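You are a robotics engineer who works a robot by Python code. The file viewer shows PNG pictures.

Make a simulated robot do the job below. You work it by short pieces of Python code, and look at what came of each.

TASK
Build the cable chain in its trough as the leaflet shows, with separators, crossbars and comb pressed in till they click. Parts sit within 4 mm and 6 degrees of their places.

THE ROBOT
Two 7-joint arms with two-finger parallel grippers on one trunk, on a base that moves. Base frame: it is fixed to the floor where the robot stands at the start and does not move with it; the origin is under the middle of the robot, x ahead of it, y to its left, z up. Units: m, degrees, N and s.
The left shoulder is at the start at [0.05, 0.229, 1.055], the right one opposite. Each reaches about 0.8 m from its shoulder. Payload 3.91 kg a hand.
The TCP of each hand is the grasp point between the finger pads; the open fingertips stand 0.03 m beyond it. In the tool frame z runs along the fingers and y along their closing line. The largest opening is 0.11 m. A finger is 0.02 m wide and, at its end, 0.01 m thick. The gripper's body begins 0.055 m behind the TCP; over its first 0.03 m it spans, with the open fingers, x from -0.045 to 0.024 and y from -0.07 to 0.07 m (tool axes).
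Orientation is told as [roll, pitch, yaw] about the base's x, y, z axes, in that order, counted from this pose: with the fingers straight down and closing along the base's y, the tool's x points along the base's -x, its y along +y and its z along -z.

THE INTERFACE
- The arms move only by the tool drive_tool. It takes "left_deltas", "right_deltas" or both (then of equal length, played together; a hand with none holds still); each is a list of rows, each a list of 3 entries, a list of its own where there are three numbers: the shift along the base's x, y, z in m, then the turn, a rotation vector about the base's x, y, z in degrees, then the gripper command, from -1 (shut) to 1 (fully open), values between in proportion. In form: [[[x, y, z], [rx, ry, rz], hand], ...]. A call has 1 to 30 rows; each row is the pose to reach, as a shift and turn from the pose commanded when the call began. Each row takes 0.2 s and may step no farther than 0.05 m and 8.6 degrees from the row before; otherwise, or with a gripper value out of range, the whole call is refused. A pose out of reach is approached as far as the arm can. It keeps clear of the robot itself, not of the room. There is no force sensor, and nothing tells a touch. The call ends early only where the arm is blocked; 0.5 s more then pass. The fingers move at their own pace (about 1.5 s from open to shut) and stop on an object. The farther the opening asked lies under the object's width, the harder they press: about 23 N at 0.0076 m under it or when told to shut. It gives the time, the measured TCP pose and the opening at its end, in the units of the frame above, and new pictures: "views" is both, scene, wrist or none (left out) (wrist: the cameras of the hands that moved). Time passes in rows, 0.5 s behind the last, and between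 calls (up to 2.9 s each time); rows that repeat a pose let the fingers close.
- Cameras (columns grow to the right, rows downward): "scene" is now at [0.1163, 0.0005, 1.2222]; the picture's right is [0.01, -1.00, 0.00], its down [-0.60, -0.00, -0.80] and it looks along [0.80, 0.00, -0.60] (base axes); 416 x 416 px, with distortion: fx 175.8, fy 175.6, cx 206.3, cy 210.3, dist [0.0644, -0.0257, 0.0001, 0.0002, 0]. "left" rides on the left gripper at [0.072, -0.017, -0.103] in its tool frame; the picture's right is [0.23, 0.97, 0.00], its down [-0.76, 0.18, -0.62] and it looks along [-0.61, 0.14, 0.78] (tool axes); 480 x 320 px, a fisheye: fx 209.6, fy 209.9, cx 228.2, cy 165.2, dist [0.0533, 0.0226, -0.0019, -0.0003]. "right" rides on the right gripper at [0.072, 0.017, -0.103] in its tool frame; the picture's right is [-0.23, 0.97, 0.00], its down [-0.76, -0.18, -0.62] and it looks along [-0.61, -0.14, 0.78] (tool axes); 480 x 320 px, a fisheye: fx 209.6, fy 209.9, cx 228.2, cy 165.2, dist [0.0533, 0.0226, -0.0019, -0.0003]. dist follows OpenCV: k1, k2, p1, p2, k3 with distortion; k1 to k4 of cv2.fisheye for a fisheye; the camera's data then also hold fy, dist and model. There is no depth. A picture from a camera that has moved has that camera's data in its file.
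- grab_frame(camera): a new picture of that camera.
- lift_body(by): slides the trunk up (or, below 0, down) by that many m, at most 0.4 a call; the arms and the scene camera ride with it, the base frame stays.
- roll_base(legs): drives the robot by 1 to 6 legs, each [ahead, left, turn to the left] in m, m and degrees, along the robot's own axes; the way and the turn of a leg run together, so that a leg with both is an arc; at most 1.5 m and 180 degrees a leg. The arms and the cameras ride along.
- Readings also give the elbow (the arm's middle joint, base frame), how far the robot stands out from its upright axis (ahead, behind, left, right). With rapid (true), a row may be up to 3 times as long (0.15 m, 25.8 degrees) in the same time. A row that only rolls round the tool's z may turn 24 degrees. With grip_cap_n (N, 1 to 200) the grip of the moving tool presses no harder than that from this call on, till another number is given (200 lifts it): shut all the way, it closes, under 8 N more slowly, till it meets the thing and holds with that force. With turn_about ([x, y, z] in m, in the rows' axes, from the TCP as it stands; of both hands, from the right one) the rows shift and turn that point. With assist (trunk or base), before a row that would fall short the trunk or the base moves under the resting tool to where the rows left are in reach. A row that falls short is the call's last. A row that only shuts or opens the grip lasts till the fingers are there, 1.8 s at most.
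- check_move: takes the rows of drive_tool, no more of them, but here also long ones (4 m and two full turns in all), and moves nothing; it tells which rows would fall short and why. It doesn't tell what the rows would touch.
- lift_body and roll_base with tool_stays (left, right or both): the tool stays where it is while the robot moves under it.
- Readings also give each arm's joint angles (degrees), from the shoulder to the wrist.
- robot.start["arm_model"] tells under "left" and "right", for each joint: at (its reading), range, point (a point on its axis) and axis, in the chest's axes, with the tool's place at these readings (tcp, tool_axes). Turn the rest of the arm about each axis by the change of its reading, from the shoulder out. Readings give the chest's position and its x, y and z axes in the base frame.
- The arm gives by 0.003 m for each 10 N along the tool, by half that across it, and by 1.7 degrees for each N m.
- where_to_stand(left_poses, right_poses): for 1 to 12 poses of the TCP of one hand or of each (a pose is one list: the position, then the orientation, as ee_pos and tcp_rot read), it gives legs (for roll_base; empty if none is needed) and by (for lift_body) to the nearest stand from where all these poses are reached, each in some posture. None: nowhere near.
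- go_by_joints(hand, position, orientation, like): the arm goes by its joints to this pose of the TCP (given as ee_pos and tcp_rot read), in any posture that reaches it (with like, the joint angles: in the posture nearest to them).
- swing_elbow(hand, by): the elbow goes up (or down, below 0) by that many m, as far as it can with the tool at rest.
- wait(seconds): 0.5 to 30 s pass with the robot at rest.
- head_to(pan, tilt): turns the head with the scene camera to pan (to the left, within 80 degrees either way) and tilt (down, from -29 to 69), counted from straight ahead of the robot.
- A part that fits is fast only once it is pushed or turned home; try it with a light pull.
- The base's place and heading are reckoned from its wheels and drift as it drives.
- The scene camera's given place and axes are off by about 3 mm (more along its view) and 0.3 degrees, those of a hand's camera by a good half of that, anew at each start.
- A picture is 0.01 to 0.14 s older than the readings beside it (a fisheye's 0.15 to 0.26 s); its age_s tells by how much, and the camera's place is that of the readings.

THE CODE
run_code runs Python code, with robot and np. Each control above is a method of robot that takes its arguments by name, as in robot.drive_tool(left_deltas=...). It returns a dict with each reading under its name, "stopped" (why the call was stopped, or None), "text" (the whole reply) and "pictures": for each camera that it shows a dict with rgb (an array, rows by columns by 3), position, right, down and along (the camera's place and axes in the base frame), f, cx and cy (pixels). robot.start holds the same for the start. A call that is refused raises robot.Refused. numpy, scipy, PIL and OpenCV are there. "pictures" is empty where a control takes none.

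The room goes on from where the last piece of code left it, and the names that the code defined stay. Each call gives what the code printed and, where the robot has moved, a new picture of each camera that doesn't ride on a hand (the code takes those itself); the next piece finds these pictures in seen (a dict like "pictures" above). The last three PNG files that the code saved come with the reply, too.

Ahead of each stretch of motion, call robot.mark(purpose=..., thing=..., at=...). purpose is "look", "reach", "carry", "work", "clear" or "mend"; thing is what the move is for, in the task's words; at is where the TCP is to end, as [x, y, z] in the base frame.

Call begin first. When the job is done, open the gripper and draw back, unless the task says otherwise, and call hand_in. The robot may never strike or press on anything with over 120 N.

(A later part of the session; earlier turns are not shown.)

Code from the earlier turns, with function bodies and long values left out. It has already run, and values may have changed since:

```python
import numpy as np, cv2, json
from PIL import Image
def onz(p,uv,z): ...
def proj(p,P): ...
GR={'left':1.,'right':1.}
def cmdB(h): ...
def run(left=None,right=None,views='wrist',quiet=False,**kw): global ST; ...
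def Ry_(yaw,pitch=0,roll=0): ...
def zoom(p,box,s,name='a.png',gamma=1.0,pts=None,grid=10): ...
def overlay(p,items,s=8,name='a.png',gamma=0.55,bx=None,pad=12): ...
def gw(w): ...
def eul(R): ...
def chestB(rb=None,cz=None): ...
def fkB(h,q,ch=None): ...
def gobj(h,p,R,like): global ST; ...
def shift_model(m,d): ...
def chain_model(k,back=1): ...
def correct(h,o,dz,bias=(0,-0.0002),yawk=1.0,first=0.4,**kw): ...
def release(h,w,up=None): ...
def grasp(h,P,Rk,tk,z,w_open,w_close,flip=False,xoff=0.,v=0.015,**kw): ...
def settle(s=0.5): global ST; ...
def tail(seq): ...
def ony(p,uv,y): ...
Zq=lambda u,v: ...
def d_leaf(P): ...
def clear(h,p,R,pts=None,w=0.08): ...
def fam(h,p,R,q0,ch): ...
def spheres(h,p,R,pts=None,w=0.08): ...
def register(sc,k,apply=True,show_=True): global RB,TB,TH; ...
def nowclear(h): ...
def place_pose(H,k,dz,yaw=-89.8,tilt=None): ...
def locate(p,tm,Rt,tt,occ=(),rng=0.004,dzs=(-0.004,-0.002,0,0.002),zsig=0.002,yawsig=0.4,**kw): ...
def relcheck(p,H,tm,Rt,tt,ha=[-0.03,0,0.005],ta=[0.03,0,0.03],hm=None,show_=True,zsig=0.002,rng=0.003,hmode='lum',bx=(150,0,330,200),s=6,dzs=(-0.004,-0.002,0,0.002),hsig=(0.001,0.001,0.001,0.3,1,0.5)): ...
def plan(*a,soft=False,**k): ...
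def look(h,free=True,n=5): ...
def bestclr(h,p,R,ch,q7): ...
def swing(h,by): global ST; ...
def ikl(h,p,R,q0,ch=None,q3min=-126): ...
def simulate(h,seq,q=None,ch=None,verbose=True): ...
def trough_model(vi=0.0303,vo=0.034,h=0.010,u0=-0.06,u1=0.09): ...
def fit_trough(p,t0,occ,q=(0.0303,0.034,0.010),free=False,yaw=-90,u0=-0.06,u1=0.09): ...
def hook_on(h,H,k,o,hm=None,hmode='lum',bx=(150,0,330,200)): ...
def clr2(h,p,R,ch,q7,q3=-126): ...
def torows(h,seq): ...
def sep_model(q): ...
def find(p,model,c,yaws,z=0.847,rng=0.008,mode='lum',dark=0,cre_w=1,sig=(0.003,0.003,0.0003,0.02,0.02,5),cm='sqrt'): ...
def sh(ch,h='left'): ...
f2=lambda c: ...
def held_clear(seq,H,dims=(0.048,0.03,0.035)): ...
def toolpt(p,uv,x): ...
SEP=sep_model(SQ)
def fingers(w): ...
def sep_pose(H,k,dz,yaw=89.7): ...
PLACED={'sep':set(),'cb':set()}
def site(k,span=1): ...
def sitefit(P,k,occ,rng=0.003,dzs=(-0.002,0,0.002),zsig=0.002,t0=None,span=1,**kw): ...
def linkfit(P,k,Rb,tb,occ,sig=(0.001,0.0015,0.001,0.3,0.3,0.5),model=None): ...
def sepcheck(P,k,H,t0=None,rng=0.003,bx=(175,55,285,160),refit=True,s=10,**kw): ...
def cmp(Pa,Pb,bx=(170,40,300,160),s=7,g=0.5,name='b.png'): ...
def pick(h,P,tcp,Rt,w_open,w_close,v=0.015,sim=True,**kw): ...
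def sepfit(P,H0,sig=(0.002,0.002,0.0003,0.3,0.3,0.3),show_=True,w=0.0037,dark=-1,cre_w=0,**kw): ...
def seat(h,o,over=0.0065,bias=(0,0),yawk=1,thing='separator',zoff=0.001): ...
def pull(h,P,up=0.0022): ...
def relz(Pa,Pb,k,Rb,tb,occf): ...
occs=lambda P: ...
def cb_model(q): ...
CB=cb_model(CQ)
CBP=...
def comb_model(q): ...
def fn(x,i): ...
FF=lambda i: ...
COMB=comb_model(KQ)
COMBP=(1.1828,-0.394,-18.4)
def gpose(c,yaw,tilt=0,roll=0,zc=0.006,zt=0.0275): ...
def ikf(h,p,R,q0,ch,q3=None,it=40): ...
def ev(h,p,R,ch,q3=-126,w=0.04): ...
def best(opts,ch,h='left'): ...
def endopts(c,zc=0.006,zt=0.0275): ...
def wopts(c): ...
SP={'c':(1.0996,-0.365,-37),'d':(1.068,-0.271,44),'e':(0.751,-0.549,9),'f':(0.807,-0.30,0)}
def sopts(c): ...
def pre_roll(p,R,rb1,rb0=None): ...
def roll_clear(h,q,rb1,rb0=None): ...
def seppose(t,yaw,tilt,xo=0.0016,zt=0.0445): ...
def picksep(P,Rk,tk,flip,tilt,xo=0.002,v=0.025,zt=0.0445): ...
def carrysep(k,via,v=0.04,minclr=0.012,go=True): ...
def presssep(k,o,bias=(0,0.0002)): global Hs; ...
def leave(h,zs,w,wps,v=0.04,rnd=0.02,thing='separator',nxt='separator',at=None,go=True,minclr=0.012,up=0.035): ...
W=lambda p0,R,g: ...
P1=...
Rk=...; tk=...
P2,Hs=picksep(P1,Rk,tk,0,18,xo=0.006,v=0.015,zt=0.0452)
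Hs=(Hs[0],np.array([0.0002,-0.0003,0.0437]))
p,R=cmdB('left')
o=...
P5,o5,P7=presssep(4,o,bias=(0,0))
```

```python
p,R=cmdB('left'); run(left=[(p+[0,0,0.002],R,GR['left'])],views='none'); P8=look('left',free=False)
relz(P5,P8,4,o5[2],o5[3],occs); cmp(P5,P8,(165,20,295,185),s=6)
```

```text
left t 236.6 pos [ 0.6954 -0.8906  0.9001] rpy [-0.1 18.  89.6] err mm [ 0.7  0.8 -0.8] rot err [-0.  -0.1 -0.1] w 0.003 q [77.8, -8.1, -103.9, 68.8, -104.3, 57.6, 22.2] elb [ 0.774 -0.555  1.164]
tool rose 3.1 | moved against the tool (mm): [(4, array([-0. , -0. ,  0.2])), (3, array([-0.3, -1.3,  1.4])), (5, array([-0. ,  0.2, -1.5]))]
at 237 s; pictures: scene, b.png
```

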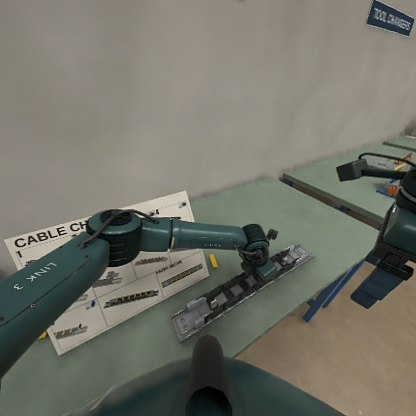

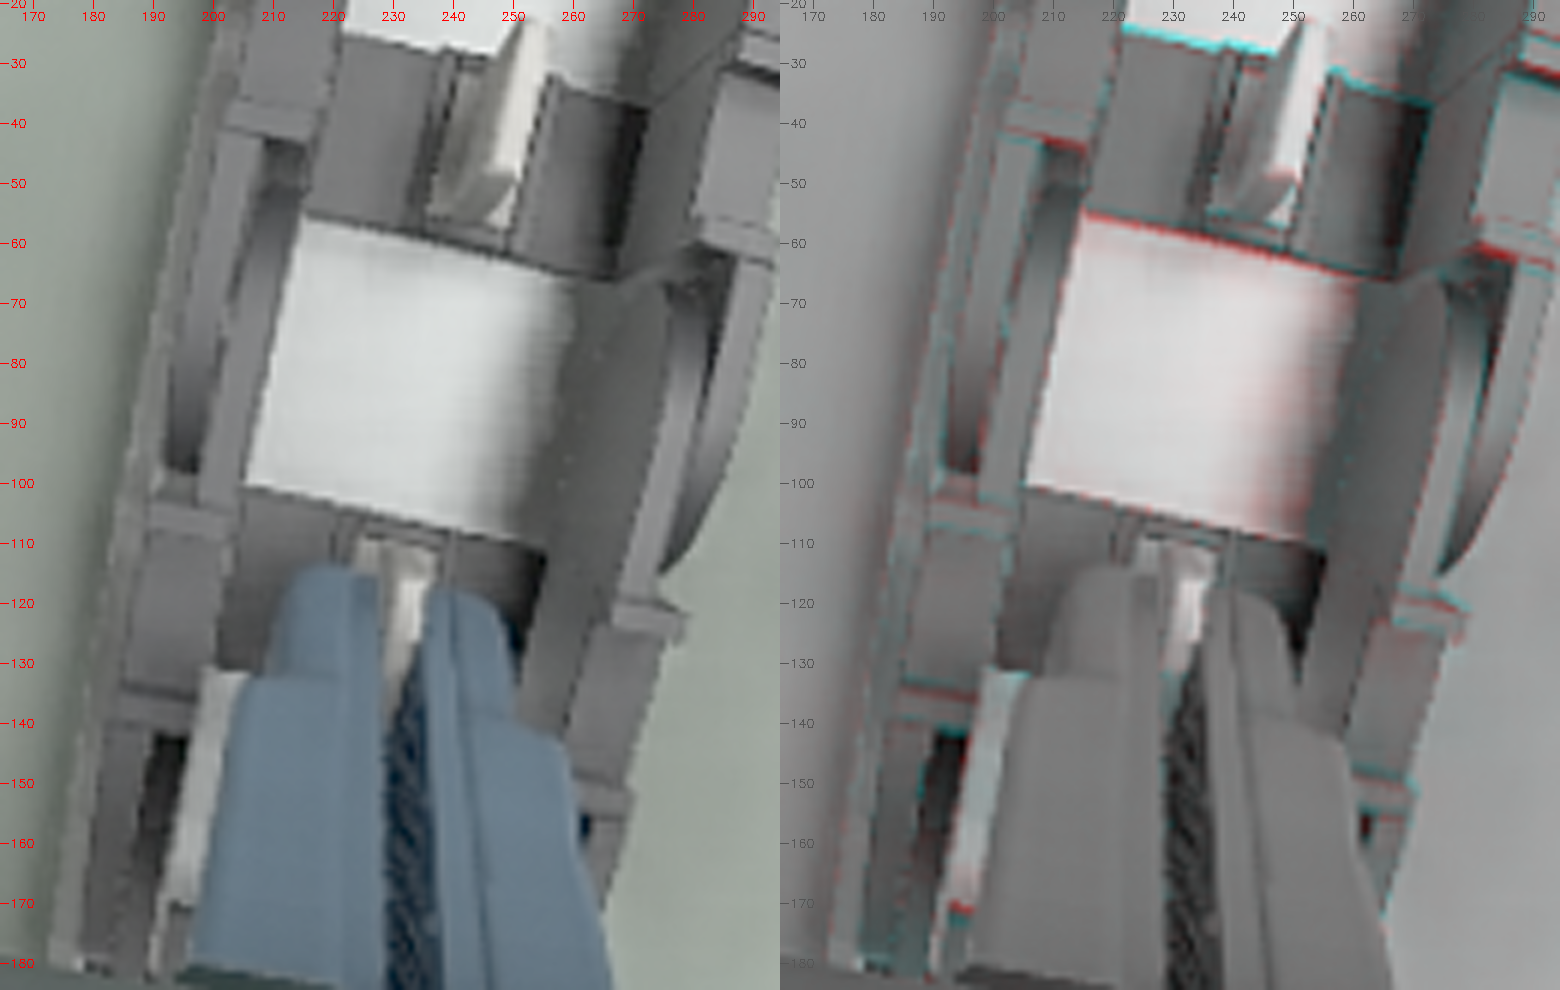

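```python
PLACED['sep'].add(4)
def pull(h,P,up=0.003):
    p,R=cmdB(h); z=P['tcp'][2]
    run(**{h:[(np.r_[p[:2],zz],R,GR[h]) for zz in((p[2]+z)/2,z+up*0.5,z+up)]},views='none')
    return look(h,free=False)
Rd,td=find(P1,SEP,(1.066,-0.273),range(36,56,4),rng=0.008)
Re_,te_=find(P1,CB,CBP['e'][:2],[-18,-15,-12],rng=0.006,mode='yel',cre_w=0)
td=np.array([1.066,-0.273,0.847])
pg,Rg=seppose(td,44,0); ph=pg+[0,0,0.035]
W=lambda p0,R,g:[(p0+[0.004,0.04,0.062],R,g),(np.array([0.75,-0.50,0.955]),Ry_(75,12),gw(0.016)),(np.array([0.768,-0.35,0.95]),Ry_(68,12),gw(0.016)),(np.array([0.80,-0.235,0.955]),Ry_(60,10),gw(0.018)),(np.array([0.95,-0.215,0.96]),Ry_(50,5),gw(0.02)),(ph+[-0.01,0.015,0.02],Rg,gw(0.02)),(ph,Rg,gw(0.02))]
leave('left',P5['tcp'][2],0.012,W,at=pg,v=0.045,go=False)
```

```text
found [ 1.0712 -0.2736  0.847 ] 55.3 [(253, 258, 0.15, 0.88)]
found [ 0.8667 -0.2899  0.8468] -11.1 [(190, 198, 0.19, 0.93)]
sim: rows 24 max ik err 0.0 | leaflet clr 0.022 cam row 20 | wall 0.111 body | end q [  87.   69. -109.   66.  -82.   69. -110.] elbow [ 0.805 -0.166  1.219]
[94, 87, 74, 62, 56, 54, 55, 66, 60, 54, 48, 42, 36, 32, 32, 59, 75, 58, 36, 27, 22, 38, 66, 75] q2 [-8, -4, 3, 10, 17, 25, 33, 41, 50, 60, 70, 82, 93, 103, 110, 115, 116, 109, 103, 96, 88, 79, 71, 69]
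every row is in reach
at 237 s; pictures: scene
```

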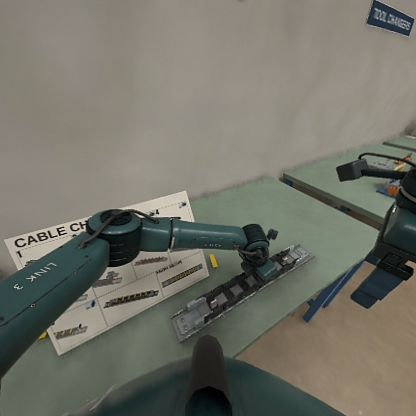

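```python
CBP['e']=(0.8667,-0.2899,-11.1)
td=np.array([1.068,-0.274,0.847]); pg,Rg=seppose(td,49,0); ph=pg+[0,0,0.035]
W=lambda p0,R,g:[(p0+[0.004,0.04,0.062],R,g),(np.array([0.75,-0.50,0.955]),Ry_(75,12),gw(0.016)),(np.array([0.768,-0.35,0.95]),Ry_(68,12),gw(0.016)),(np.array([0.81,-0.24,0.955]),Ry_(60,10),gw(0.018)),(np.array([0.97,-0.205,0.96]),Ry_(50,6),gw(0.02)),(ph+[-0.008,0.018,0.02],Rg,gw(0.02)),(ph,Rg,gw(0.02))]
ok=leave('left',P5['tcp'][2],0.012,W,at=pg,v=0.045,minclr=0.02)
if ok:
    P1=look('left'); Rk,tk=find(P1,SEP,td[:2],range(40,60,3),rng=0.007)
    overlay(P1,[(SEP,Rk,tk)],s=8,bx=(170,50,290,160),gamma=0.7,name='a.png'); zoom(P1,(0,0,480,320),3,'b.png',0.9,grid=0)
```

```text
sim: rows 24 max ik err 0.0 | leaflet clr 0.029 finger row 14 | wall 0.109 body | end q [  88.   69. -110.   66.  -81.   69. -105.] elbow [ 0.806 -0.168  1.22 ]
[94, 87, 74, 62, 56, 54, 55, 66, 60, 54, 48, 42, 36, 31, 28, 53, 69, 50, 36, 37, 37, 48, 74, 74] q2 [-8, -4, 3, 10, 17, 25, 33, 41, 50, 60, 70, 82, 93, 103, 110, 114, 113, 107, 101, 95, 87, 78, 71, 68]
every row is in reach
left t 243.0 pos [ 1.0693 -0.2726  0.9262] rpy [ 0.3  0.2 48.9] err mm [ 0.7 -0.2 -0.3] rot err [ 0.   0.4 -0.1] w 0.02 q [90.2, 67.4, -115.1, 63.4, -78.1, 68.3, -107.2] elb [ 0.807 -0.175  1.224]
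clear now 0.077 fore wall 0.104 body
found [ 1.0675 -0.2726  0.847 ] 54.8 [(214, 253, 0.22, 0.75)]
at 243 s; pictures: scene, a.png, b.png
```

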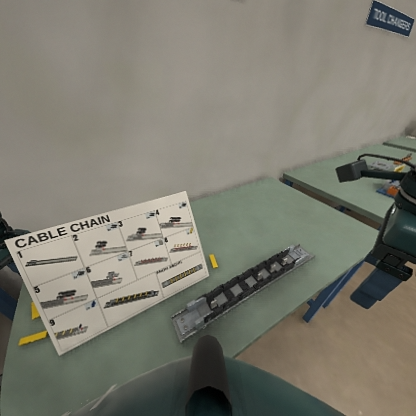

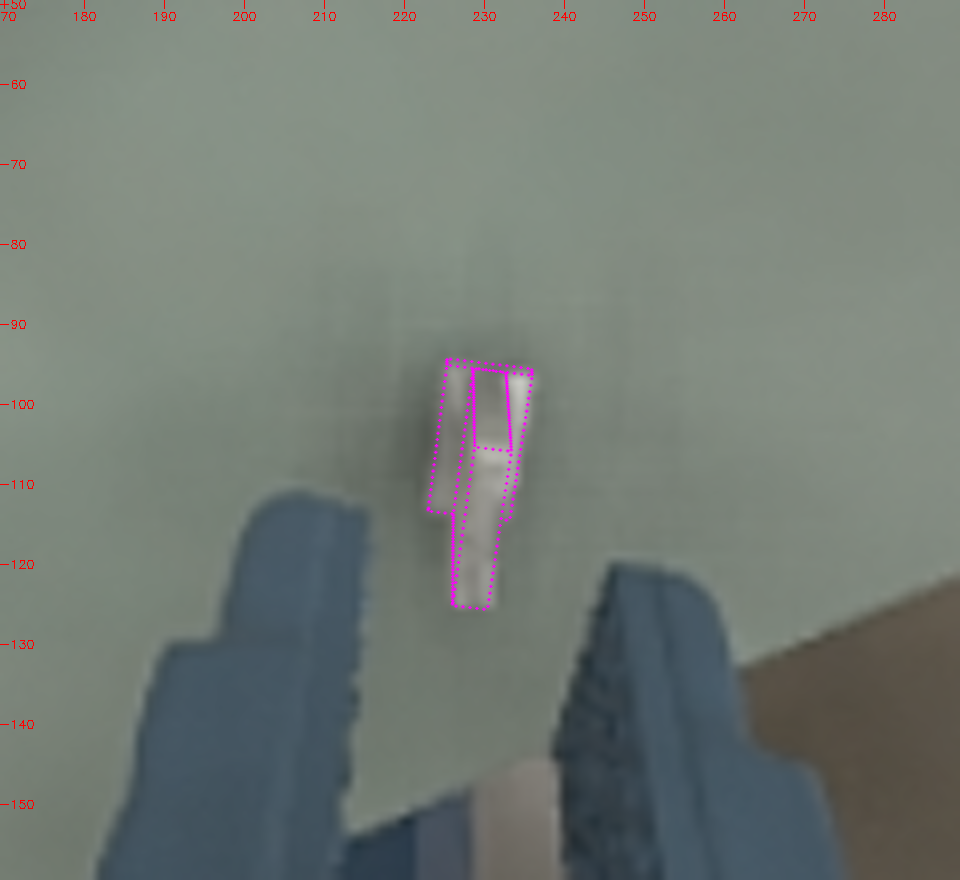

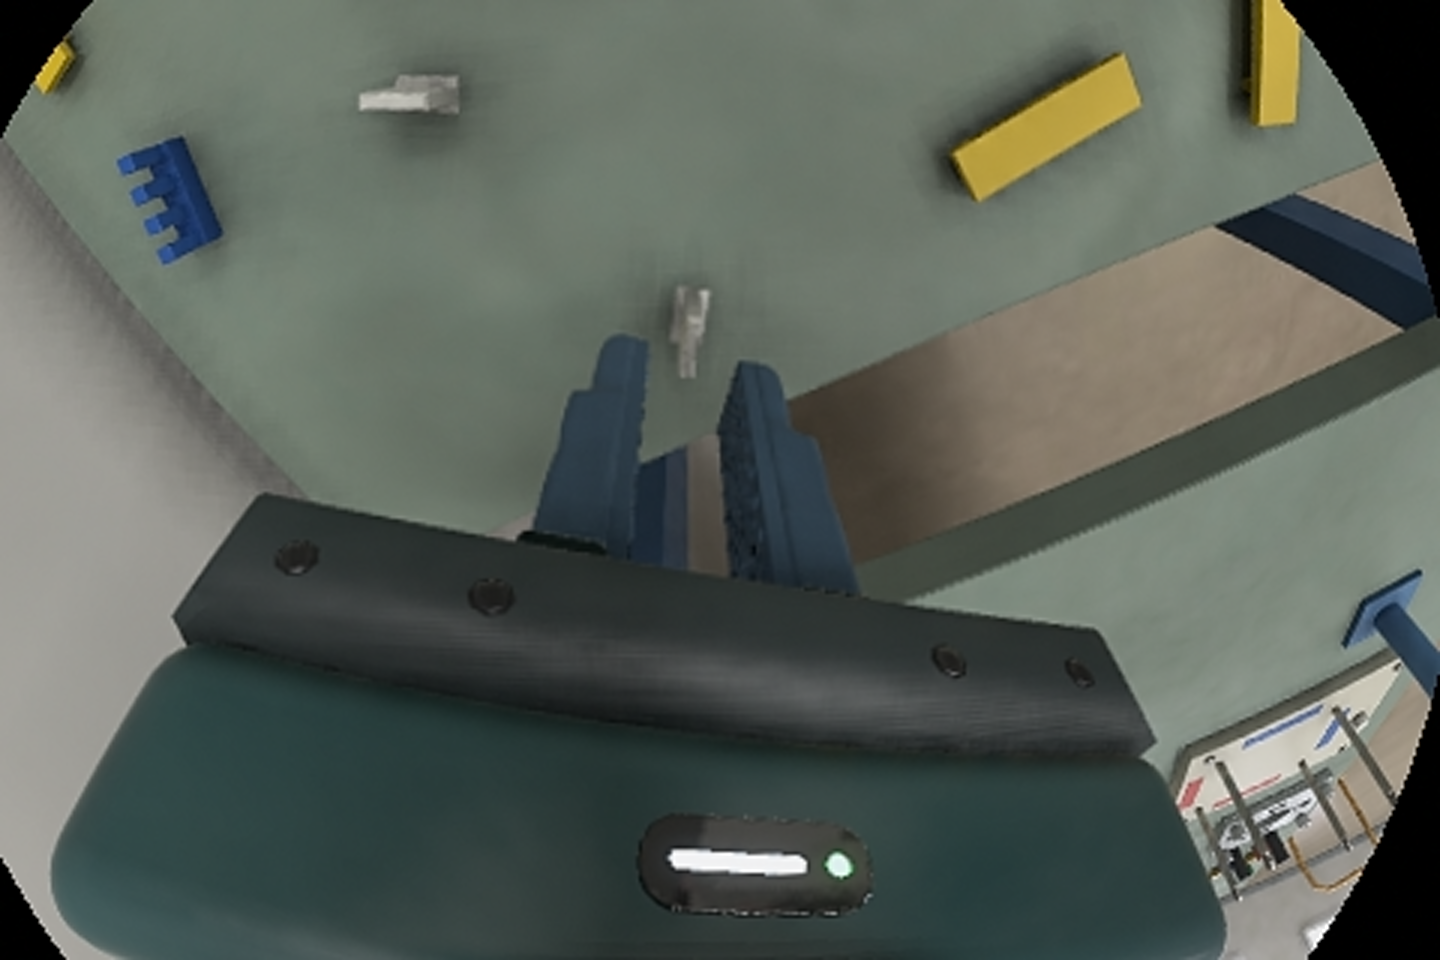

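```python
PSd=P1
print('post',onz(P1,np.array([[461,203.]]),0.847),'table edges',onz(P1,np.array([[300,119.],[400,77],[330,187],[440,136]]),0.847))
Rc_,tc_=find(P1,SEP,SP['c'][:2],range(-46,-28,3),rng=0.007); SP['c']=(tc_[0],tc_[1],eul(Rc_)[2])
for k in'de':
    R_,t_=find(P1,CB,CBP[k][:2],[CBP[k][2]+a for a in(-4,0,4)],rng=0.008,mode='yel',cre_w=0); CBP[k]=(t_[0],t_[1],eul(R_)[2])
R_,t_=find(P1,COMB,COMBP[:2],[-21,-18,-15],rng=0.007)
P2,Hs=picksep(P1,Rk,tk,0,0,xo=0.003,v=0.015)
```

```text
post [[0.7025 0.1232 0.847 ]] table edges [[ 1.0122 -0.2276  0.847 ]
 [ 0.895  -0.2284  0.847 ]
 [ 1.0009 -0.114   0.847 ]
 [ 0.8257 -0.1192  0.847 ]]
found [ 1.098  -0.3675  0.847 ] -36.0 [(254, 278, 0.24, 0.82)]
found [ 0.9477 -0.2831  0.8469] -81.7 [(182, 198, 0.29, 0.71)]
found [ 0.8607 -0.2885  0.847 ] -9.9 [(104, 116, 0.08, 0.9)]
found [ 1.1829 -0.3944  0.8472] -18.5 [(446, 455, 0.19, 0.92)]
sim: rows 4 max ik err 0.0 | leaflet clr 0.069 fore row 3 | wall 0.109 body | end q [  86.   66. -116.   62.  -77.   63. -102.] elbow [ 0.814 -0.179  1.213]
left t 245.1 pos [ 1.0692 -0.2694  0.8907] rpy [ 0.   0.2 54.7] err mm [ 0.7  0.1 -0.7] rot err [-0.2  0.1 -0.1] w 0.003 q [84.7, 65.5, -115.0, 60.0, -75.9, 63.5, -103.3] elb [ 0.811 -0.185  1.208]
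clear now 0.072 fore wall 0.105 body
planned [ 3.  -0.6 44.5]
fit (used, of, median px, good share) [(219, 272, 0.24, 0.68)]
in tool mm [ 2.89  0.   44.48] rot [-0.06  0.    0.01]
at 246 s; pictures: scene, a.png
```

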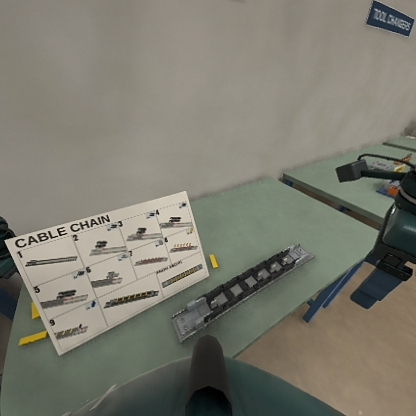

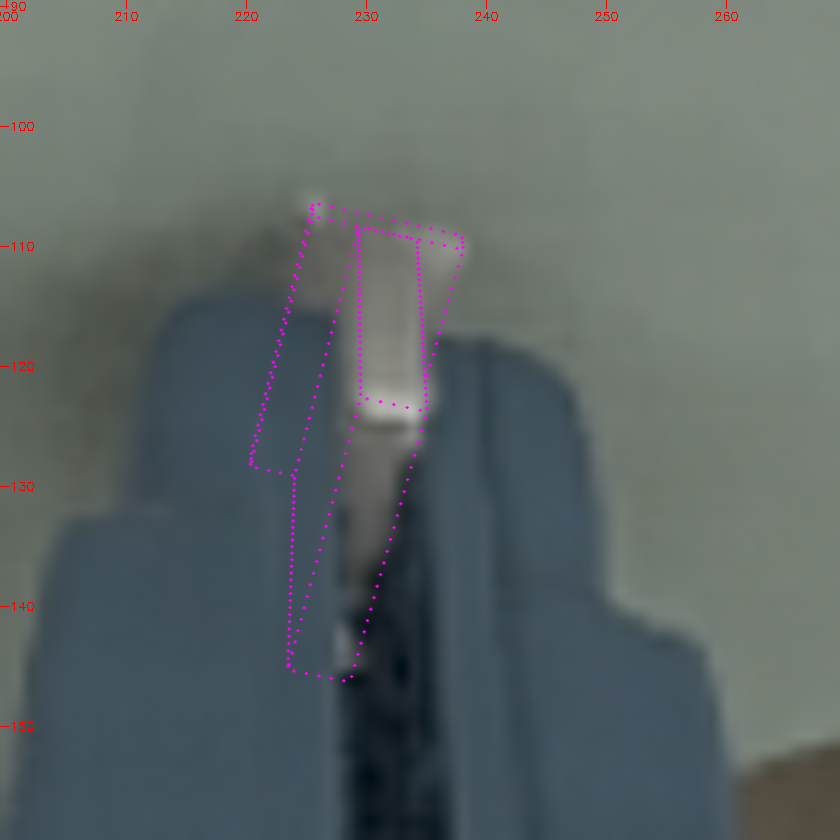

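```python
ims=[]
pts=[[0.7025,0.1232,z] for z in np.arange(0.85,1.5,0.05)]+[[0.63,-0.04,1.21]]
for nm in['sc','sc3']:
    p=globals()[nm]; ims.append(zoom(p,(0,0,220,300),4,None,0.8,proj(p,np.array(pts)),grid=0))
Image.fromarray(np.hstack(ims)).save('a.png')
```

```text
at 246 s; pictures: a.png
```

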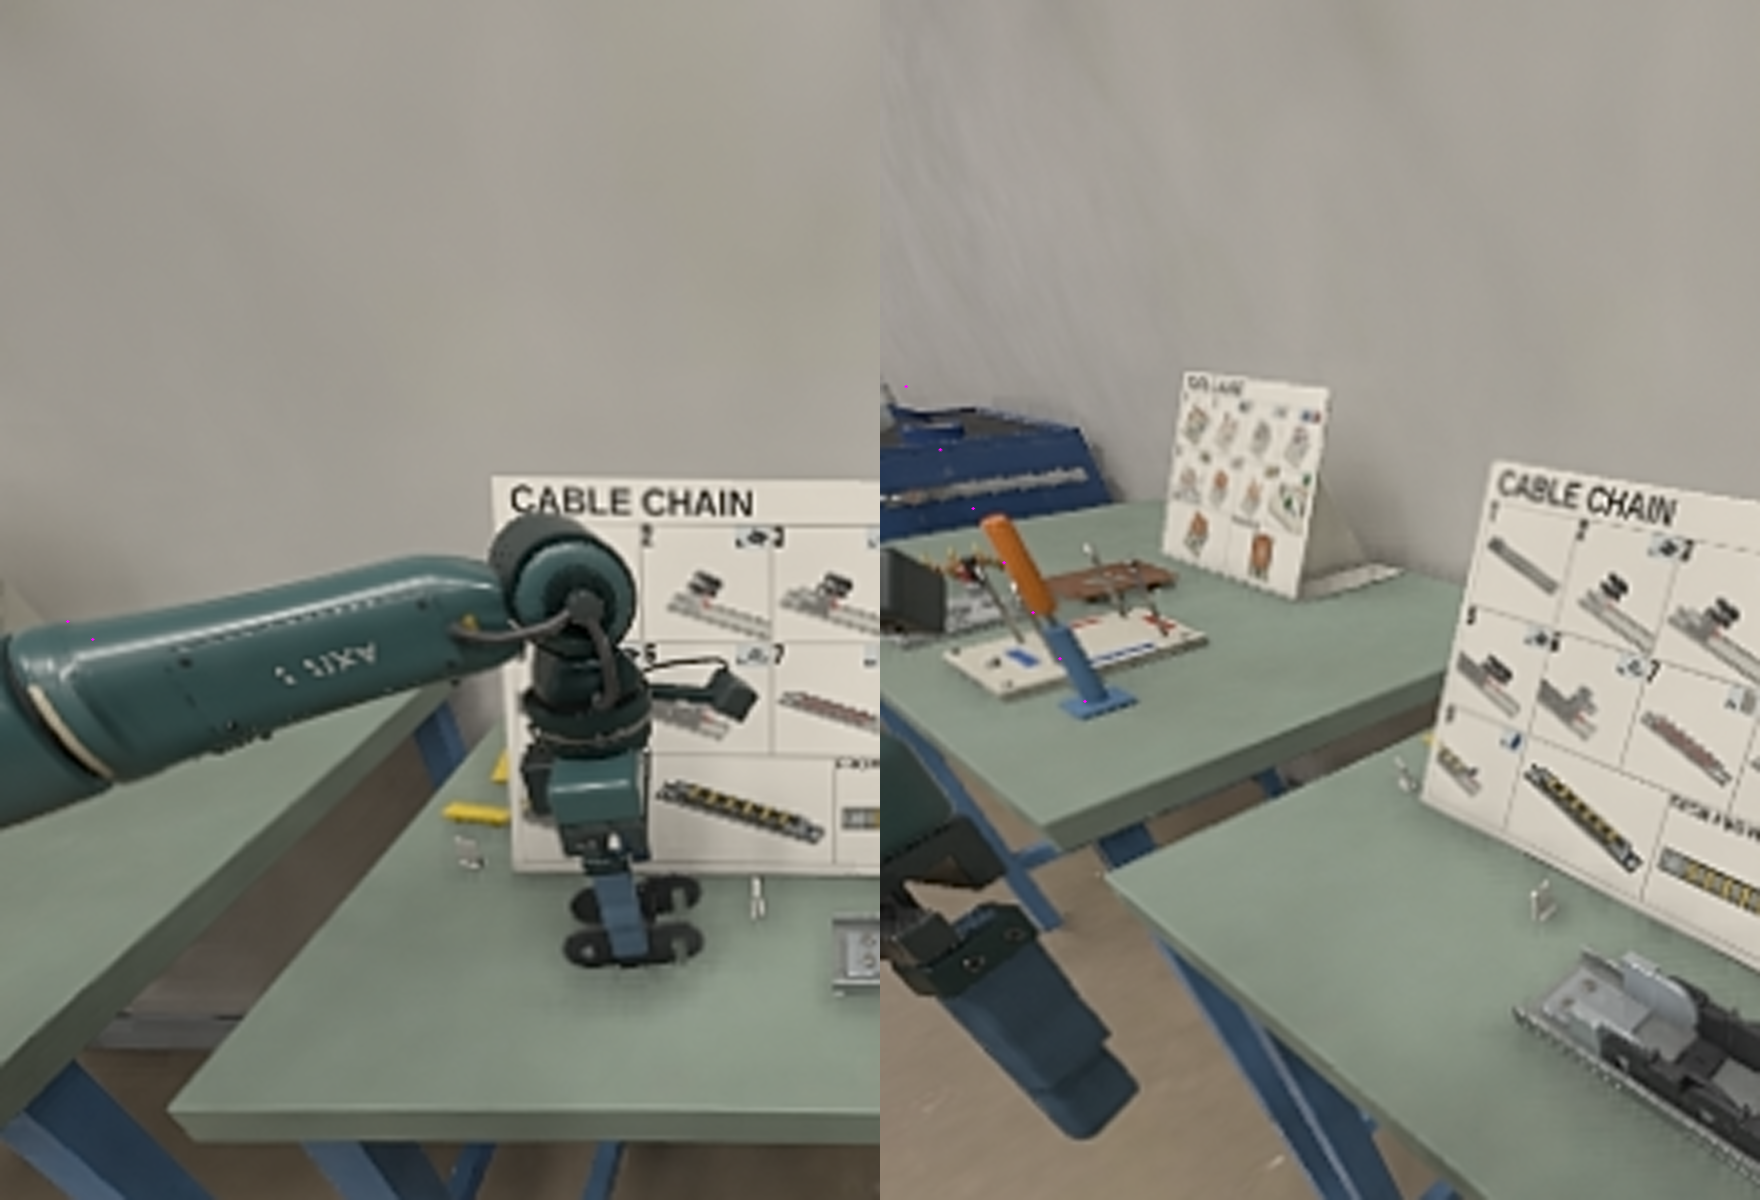

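```python
Hs=(Hs[0],np.array([0.0028,-0.0003,0.0440])); CHo=np.array([0.6970,-0.7262,0.8507])
p,R=cmdB('left')
P3,o=carrysep(2,lambda tp,Rp:[(p+[0,0.002,0.03],R),(np.array([1.05,-0.24,0.95]),R),(np.array([0.97,-0.205,0.96]),Ry_(55,6)),(np.array([0.81,-0.24,0.955]),Ry_(62,10)),(np.array([0.768,-0.35,0.95]),Ry_(68,12)),(np.array([0.75,-0.50,0.955]),Ry_(75,10)),(np.r_[tp[:2]+[0.003,0.02],0.957],Rp)],v=0.045,minclr=0.02)
```

```text
sim: rows 22 max ik err 0.0 | leaflet clr 0.033 cam row 4 | wall 0.109 body | end q [  82.   -0. -106.   84.  -97.   74.   26.] elbow [ 0.807 -0.518  1.183]
[72, 73, 48, 39, 32, 36, 56, 68, 45, 33, 33, 39, 46, 52, 61, 66, 57, 59, 65, 75, 75, 73] held 0.035
every row is in reach
left t 250.4 pos [ 0.6949 -0.7836  0.9043] rpy [ 0.2  0.1 89.5] err mm [-1.8 -0.2 -1.6] rot err [-0.1  0.2 -0.2] w 0.003 q [83.1, 0.0, -108.4, 84.3, -95.3, 71.0, 26.1] elb [ 0.804 -0.521  1.193]
in tool mm [ 2.97 -0.1  43.98] rot [-0.   -0.    0.01]
[(70, 75, 0.22, 0.89)]
site [ 0.6974 -0.7857  0.8521] [ -0.    -0.   -90.57] [(1123, 1413, 0.28, 0.66)]
fit (used, of, median px, good share) [(1032, 1176, 0.29, 0.75)]
link [ 0.6976 -0.7854  0.8519] [  0.26   0.06 -90.57] 
sep [ 0.6959 -0.7868  0.8604] [ 0.1  0.1 89.5] tcp [ 0.6959 -0.7837  0.9044] sep-pocket mm [-1.74 -1.34  5.82]
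at 251 s; pictures: scene, a.png
```

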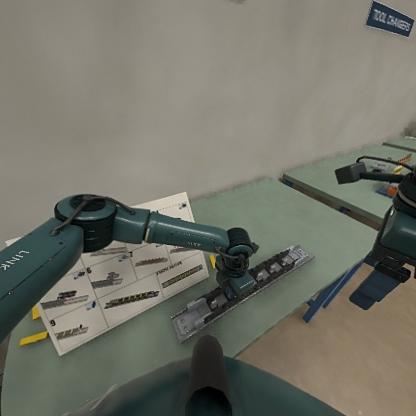

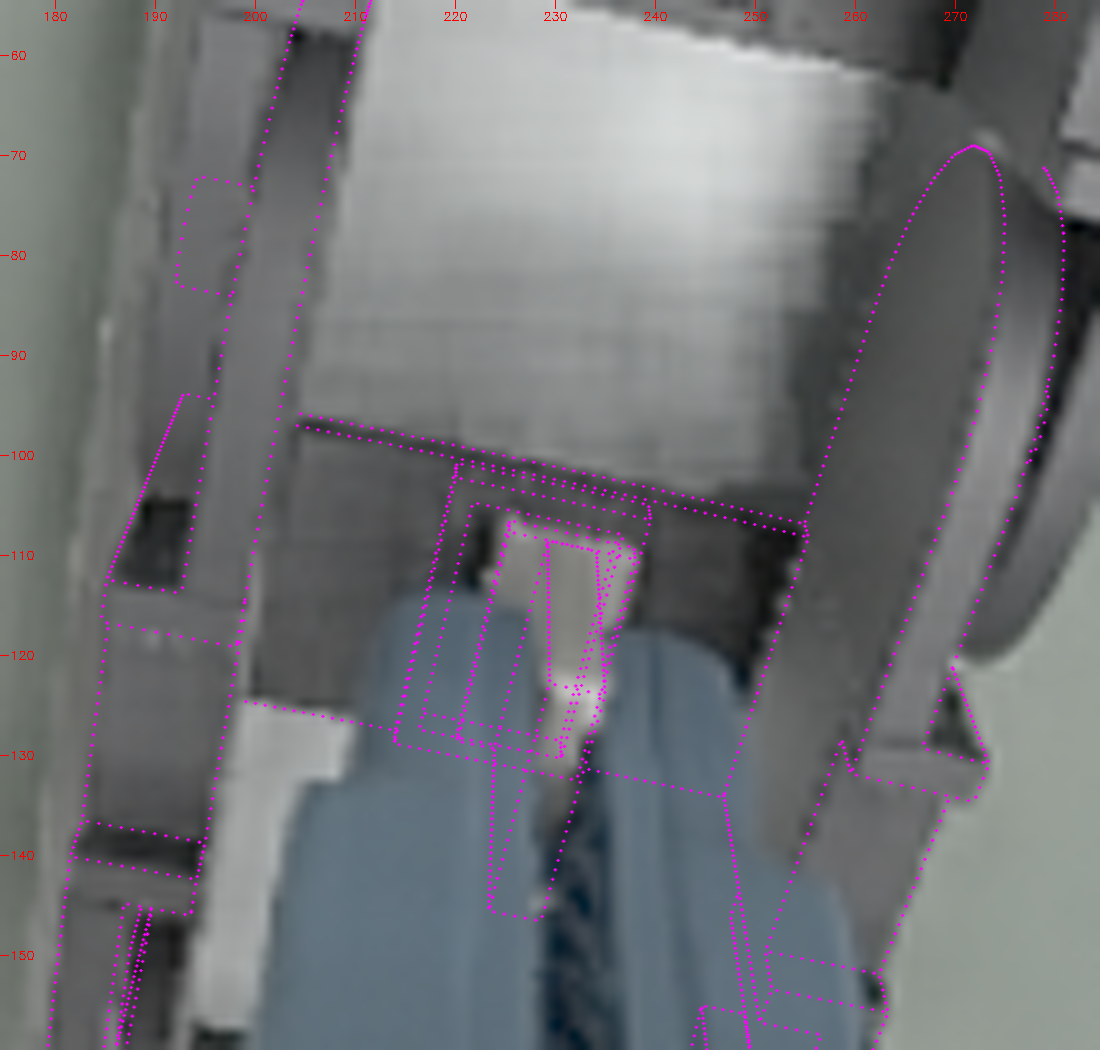

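```python
P5,o5,P7=presssep(2,o,bias=(0,0.0001))
```

```text
left t 252.3 pos [ 0.6964 -0.7817  0.8995] rpy [ 0.3  0.2 89.4] err mm [-1.8  0.3  5.4] rot err [-0.2  0.3 -0.2] w 0.003 q [82.6, 0.4, -108.7, 84.1, -95.7, 70.4, 25.6] elb [ 0.806 -0.519  1.19 ]
site [ 0.6971 -0.7858  0.8512] [  0.    -0.01 -90.81] [(1094, 1436, 0.33, 0.6)]
fit (used, of, median px, good share) [(1066, 1232, 0.29, 0.71)]
link [ 0.6974 -0.7855  0.8508] [  0.28   0.02 -90.69] 
sep [ 0.6973 -0.7855  0.8553] [ 0.2  0.3 89.3] tcp [ 0.6974 -0.7824  0.8993] sep-pocket mm [-0.13 -0.08  1.8 ]
force about 17 N; went down 5.1
left t 253.7 pos [ 0.698  -0.7813  0.9003] rpy [ 0.3  0.1 89.4] err mm [-0.1  0.7 -2. ] rot err [-0.1  0.3 -0.2] w 0.003 q [82.8, 0.6, -108.6, 84.3, -95.5, 70.7, 25.6] elb [ 0.805 -0.52   1.194]
tool rose 1.2 | moved against the tool (mm): [(2, array([-0. ,  0.1, -0.2])), (1, array([-0.1, -0.2, -0.8])), (3, array([ 0.1,  0.1, -0.8]))]
at 254 s; pictures: scene, a.png, b.png
```

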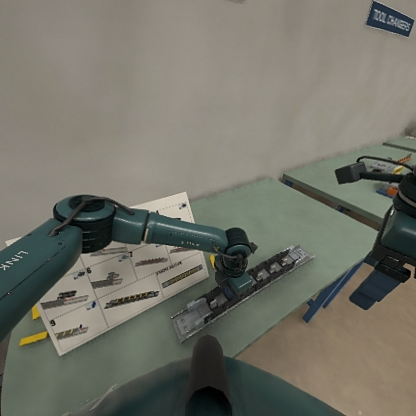

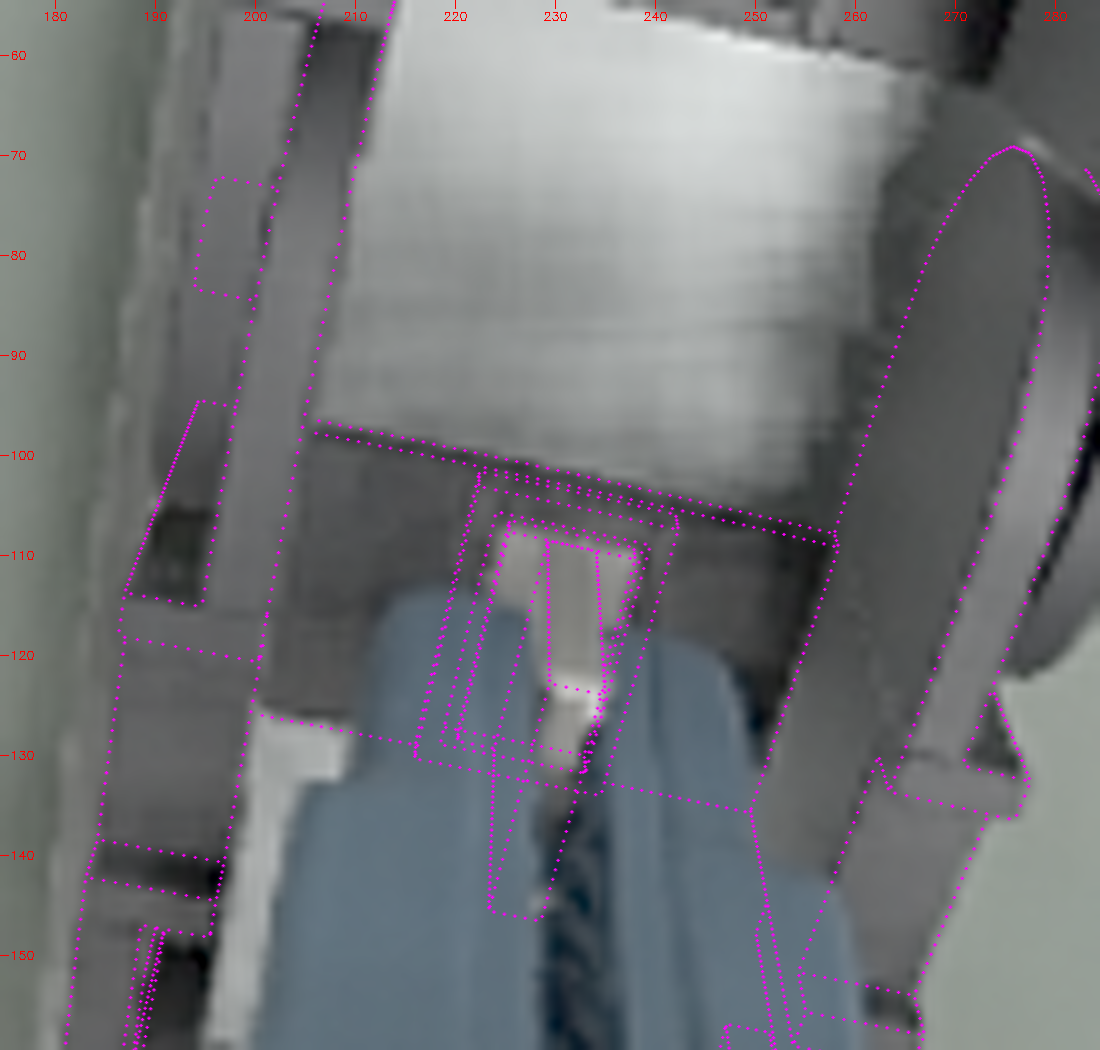

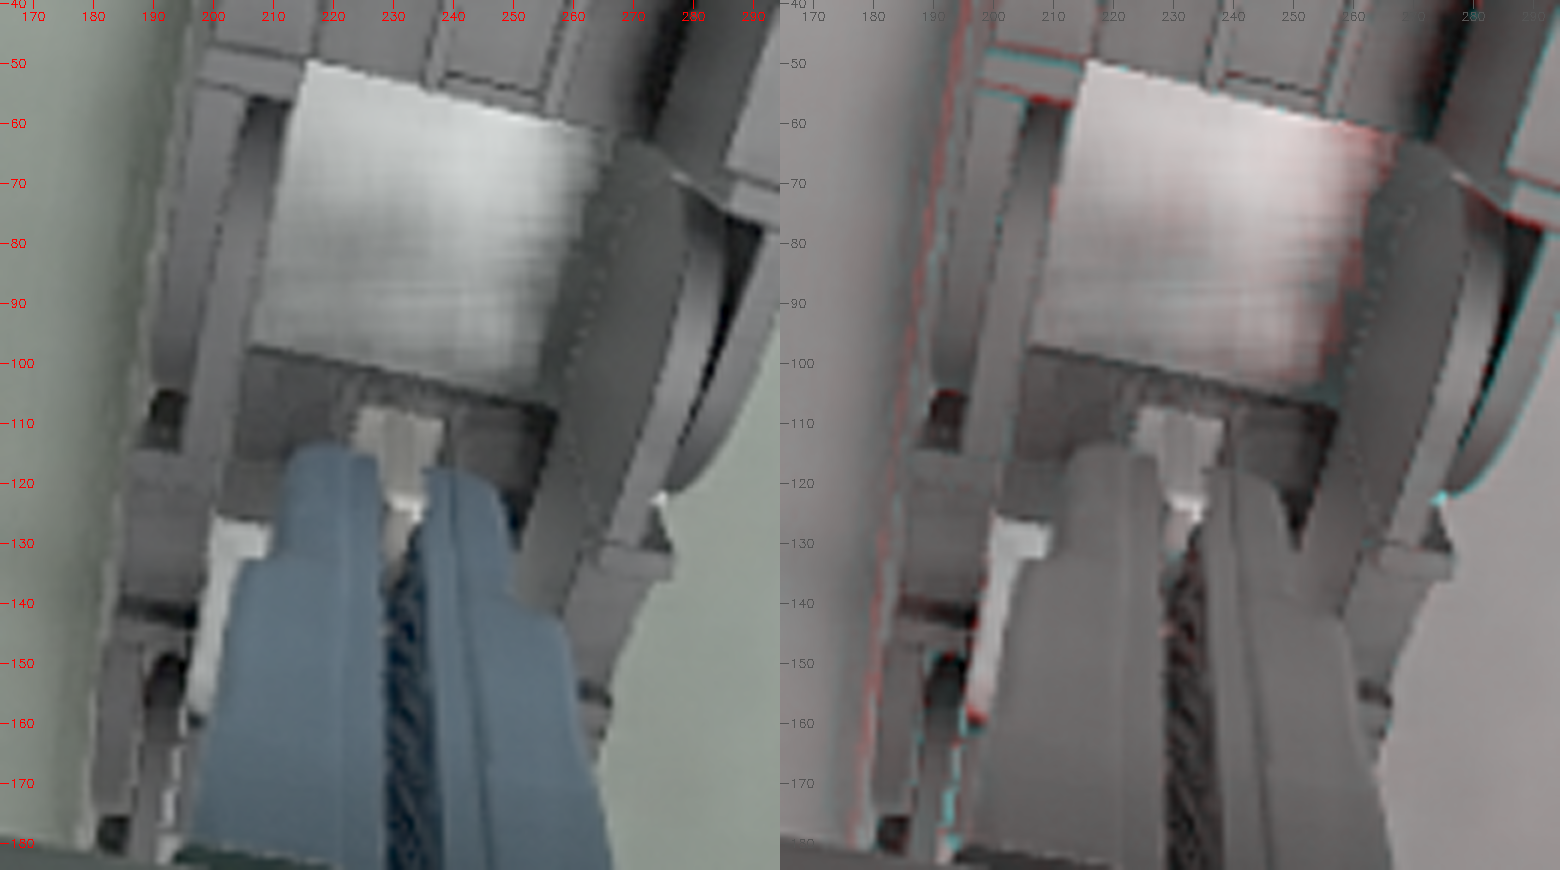

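```python
PLACED['sep'].add(2)
tc=np.array([*SP['c'][:2],0.847]); ch=chestB()
for tl in(12,16,20,24):
    pg,Rg=seppose(tc,144,tl,0.006,0.0452); print(tl,[ev('left',pg,Rg,ch,q3,w=0.016) for q3 in(-126,-112)])
pg,Rg=seppose(tc,144,18,0.006,0.0452); ph=pg+[0,0,0.035]
W1=lambda p0,R,g:[(p0+[0.015,0.03,0.075],R,g),(np.array([0.82,-0.56,1.15]),Ry_(105,8),gw(0.016)),(np.array([0.92,-0.45,1.205]),Ry_(120,14),gw(0.018)),(np.array([1.03,-0.37,1.18]),Ry_(135,18),gw(0.02)),(ph+[-0.005,0.005,0.12],Rg,gw(0.02)),(ph,Rg,gw(0.02))]
leave('left',P5['tcp'][2],0.012,W1,at=pg,v=0.045,go=False,rnd=0.04)
W2=lambda p0,R,g:[(p0+[0.004,0.04,0.062],R,g),(np.array([0.75,-0.50,0.955]),Ry_(85,12),gw(0.016)),(np.array([0.768,-0.35,0.95]),Ry_(85,14),gw(0.016)),(np.array([0.81,-0.235,0.955]),Ry_(95,16),gw(0.018)),(np.array([0.96,-0.22,0.965]),Ry_(120,18),gw(0.02)),(np.array([1.06,-0.28,0.96]),Ry_(138,18),gw(0.02)),(ph+[-0.005,0.012,0.02],Rg,gw(0.02)),(ph,Rg,gw(0.02))]
leave('left',P5['tcp'][2],0.012,W2,at=pg,v=0.045,go=False)
```

```text
12 [(0.022, 'fore', [91, 59, -126, 67, -73, 46, -2], 0.072), (0.022, 'fore', [83, 61, -112, 67, -81, 50, -1], 0.072)]
16 [(0.023, 'fore', [91, 61, -126, 71, -76, 41, 0], 0.08), (0.024, 'fore', [82, 64, -112, 71, -83, 46, 0], 0.08)]
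20 [(0.025, 'fore', [91, 64, -126, 74, -79, 36, 0], 0.089), (0.027, 'fore', [82, 66, -112, 74, -85, 41, 1], 0.089)]
24 [(0.028, 'fore', [90, 66, -126, 76, -81, 31, 2], 0.099), (0.03, 'fore', [81, 68, -112, 76, -87, 36, 3], 0.099)]
sim: rows 23 max ik err 0.0 | leaflet clr 0.029 fore row 22 | wall 0.085 cam | end q [  83.   68. -106.   76.  -88.   50.    2.] elbow [ 0.807 -0.17   1.216]
[77, 83, 88, 90, 89, 87, 85, 84, 80, 69, 54, 49, 51, 49, 57, 72, 75, 54, 50, 51, 51, 32, 28] q2 [0, 3, 9, 16, 24, 31, 38, 45, 52, 58, 64, 68, 72, 74, 75, 76, 76, 76, 75, 73, 71, 69, 68]
every row is in reach
sim: rows 24 max ik err 0.0 | leaflet clr 0.029 fore row 23 | wall 0.085 cam | end q [  90.   67. -115.   76.  -84.   47.    2.] elbow [ 0.81  -0.174  1.228]
[77, 82, 78, 72, 69, 69, 61, 53, 46, 41, 36, 30, 30, 59, 62, 48, 51, 71, 85, 76, 74, 55, 35, 29] q2 [0, 3, 11, 19, 28, 38, 48, 60, 72, 84, 96, 107, 114, 120, 121, 116, 110, 105, 98, 90, 82, 76, 69, 67]
every row is in reach
at 254 s; pictures: scene
```

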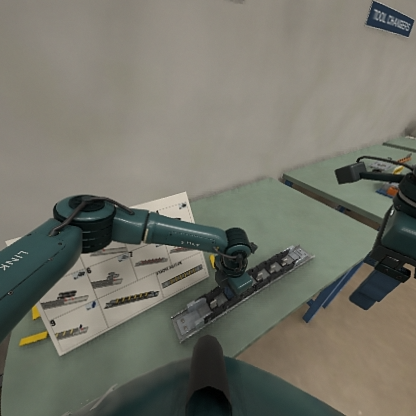

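```python
print([ev('left',*seppose(tc+[0,0,0.035],144,18,0.006,0.0452),ch,q3,w=0.02) for q3 in(-100,-85,-70)])
ok=leave('left',P5['tcp'][2],0.012,W1,at=pg,v=0.045,rnd=0.04,minclr=0.025)
if ok:
    P1=look('left'); Rk,tk=find(P1,SEP,tc[:2],range(-42,-28,3),rng=0.005)
    overlay(P1,[(SEP,Rk,tk)],s=8,bx=(170,50,290,160),gamma=0.7,name='a.png'); zoom(P1,(0,0,480,320),3,'b.png',0.9,grid=0)
```

```text
[(0.028, 'fore', [79, 68, -100, 76, -89, 51, 2], 0.085), (0.027, 'fore', [68, 68, -85, 76, -94, 55, 2], 0.085), (0.026, 'fore', [58, 68, -70, 76, -99, 59, 1], 0.085)]
sim: rows 23 max ik err 0.0 | leaflet clr 0.029 fore row 22 | wall 0.085 cam | end q [  83.   68. -106.   76.  -88.   50.    2.] elbow [ 0.807 -0.17   1.216]
[77, 83, 88, 90, 89, 87, 85, 84, 80, 69, 54, 49, 51, 49, 57, 72, 75, 54, 50, 51, 51, 32, 28] q2 [0, 3, 9, 16, 24, 31, 38, 45, 52, 58, 64, 68, 72, 74, 75, 76, 76, 76, 75, 73, 71, 69, 68]
every row is in reach
left t 260.5 pos [ 1.0865 -0.3595  0.9248] rpy [  0.1  18.3 143.9] err mm [-0.   0.4  0.7] rot err [-0.3 -0.2 -0.1] w 0.02 q [86.0, 68.4, -108.7, 75.6, -85.8, 49.7, 0.8] elb [ 0.808 -0.171  1.213]
clear now 0.033 fore wall 0.082 cam
found [ 1.0992 -0.3666  0.847 ] -36.5 [(161, 182, 0.21, 0.75)]
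at 261 s; pictures: scene, a.png, b.png
```

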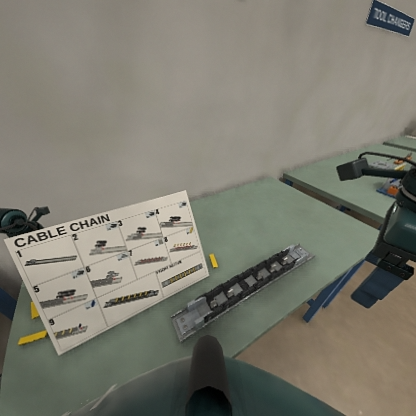

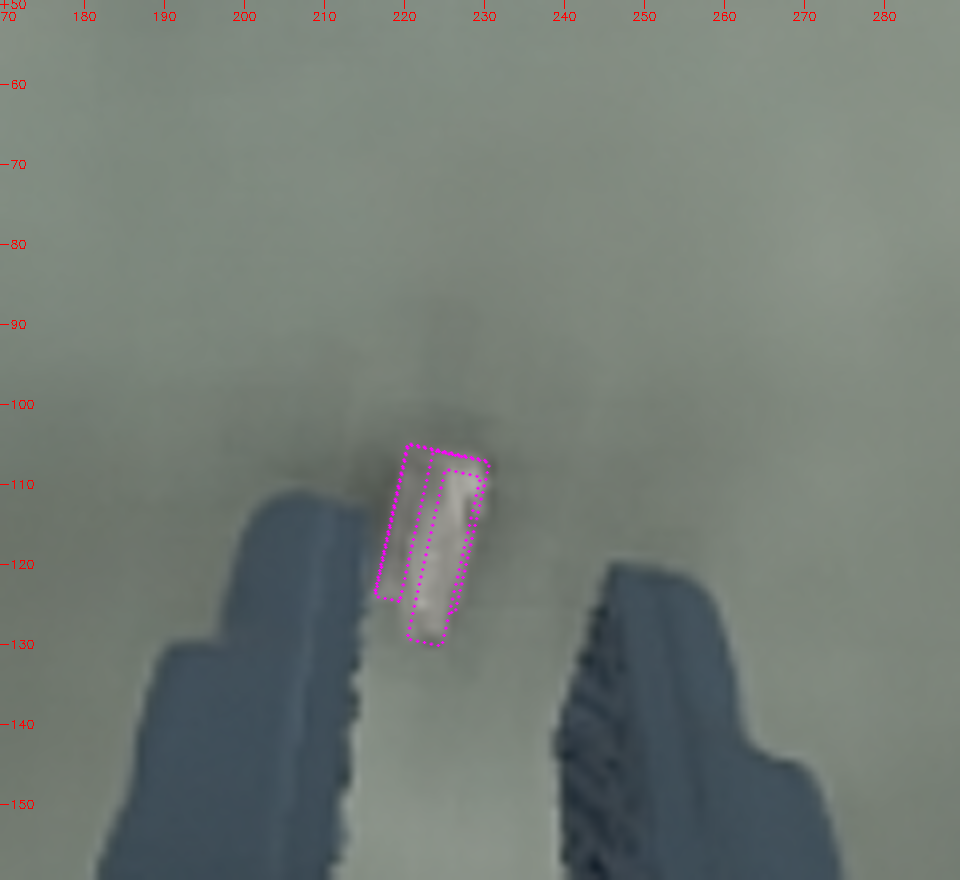

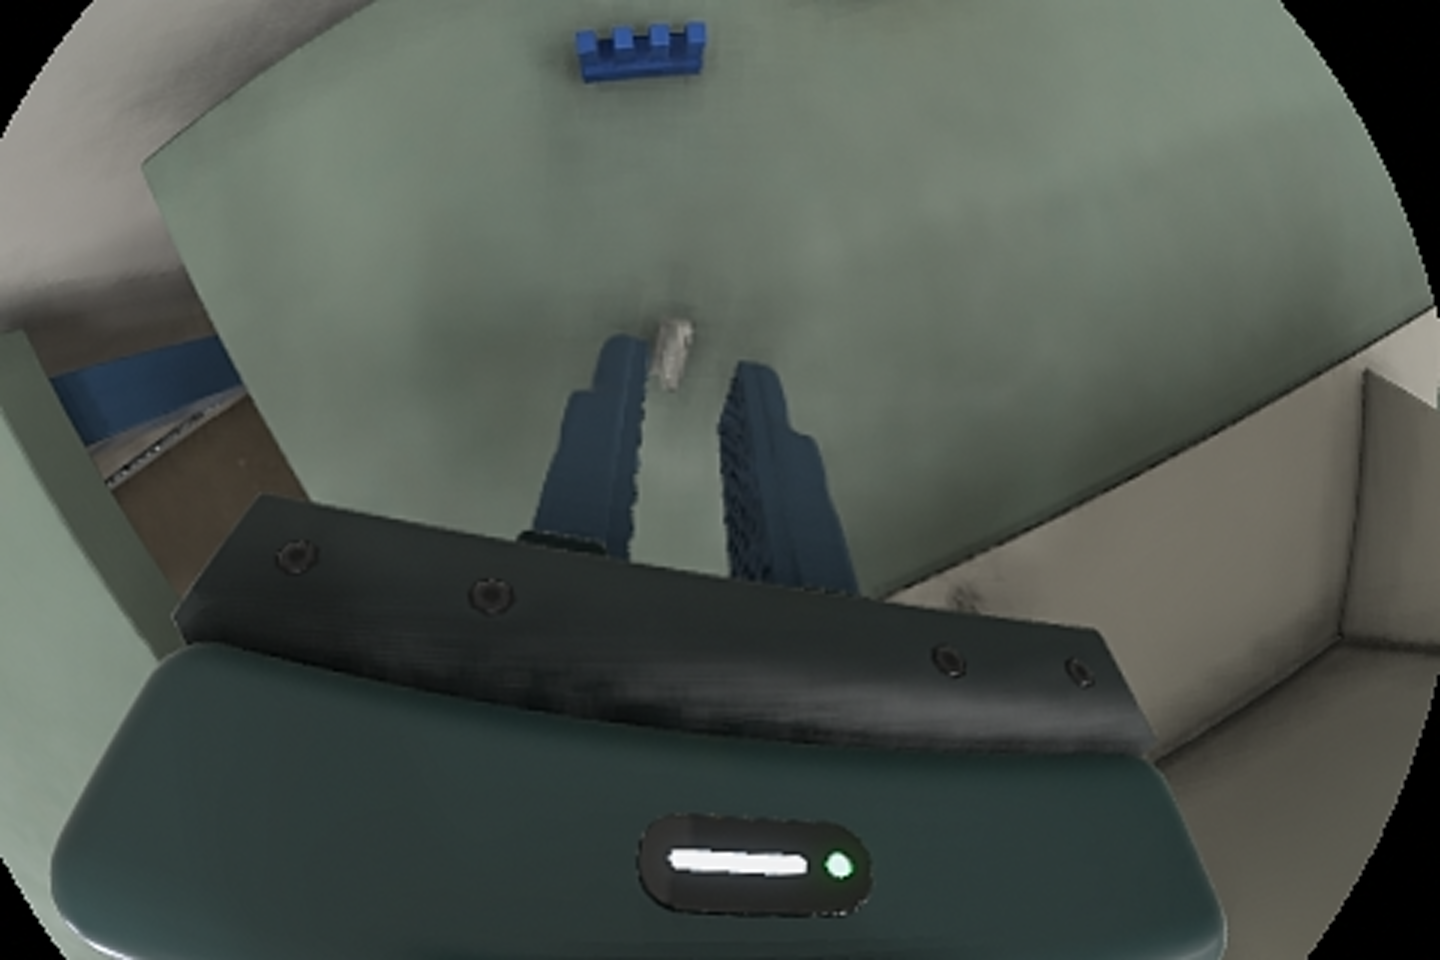

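```python
PSc=P1
R_,t_=find(P1,COMB,COMBP[:2],[-21,-18,-15],rng=0.005); print('wall foot',onz(P1,np.array([[48,54.],[80,26],[120,1]]),0.847))
P2,Hs=picksep(P1,Rk,tk,180,18,xo=0.006,v=0.015,zt=0.0452); print(P2['tcp'])
```

```text
found [ 1.1837 -0.3938  0.8471] -18.7 [(430, 455, 0.22, 0.87)]
wall foot [[ 1.2408 -0.2323  0.847 ]
 [ 1.2433 -0.2785  0.847 ]
 [ 1.242  -0.3249  0.847 ]]
sim: rows 4 max ik err 0.0 | leaflet clr 0.027 fore row 1 | wall 0.084 cam | end q [  82.   66. -110.   73.  -85.   45.    0.] elbow [ 0.813 -0.18   1.204]
left t 262.6 pos [ 1.0885 -0.3579  0.8877] rpy [  0.2  18.3 143.4] err mm [ 1.   1.  -1.1] rot err [-0.3 -0.1 -0.2] w 0.0033 q [81.0, 66.1, -108.7, 71.7, -84.0, 45.0, -1.8] elb [ 0.808 -0.182  1.203]
clear now 0.032 fore wall 0.081 cam
planned [ 0.1 -0.6 44.3]
fit (used, of, median px, good share) [(116, 149, 0.3, 0.67)]
in tool mm [ 0.45 -0.25 44.38] rot [-0.06 -0.   -0.04]
[ 1.0884 -0.3588  0.8882]
at 263 s; pictures: scene, a.png
```

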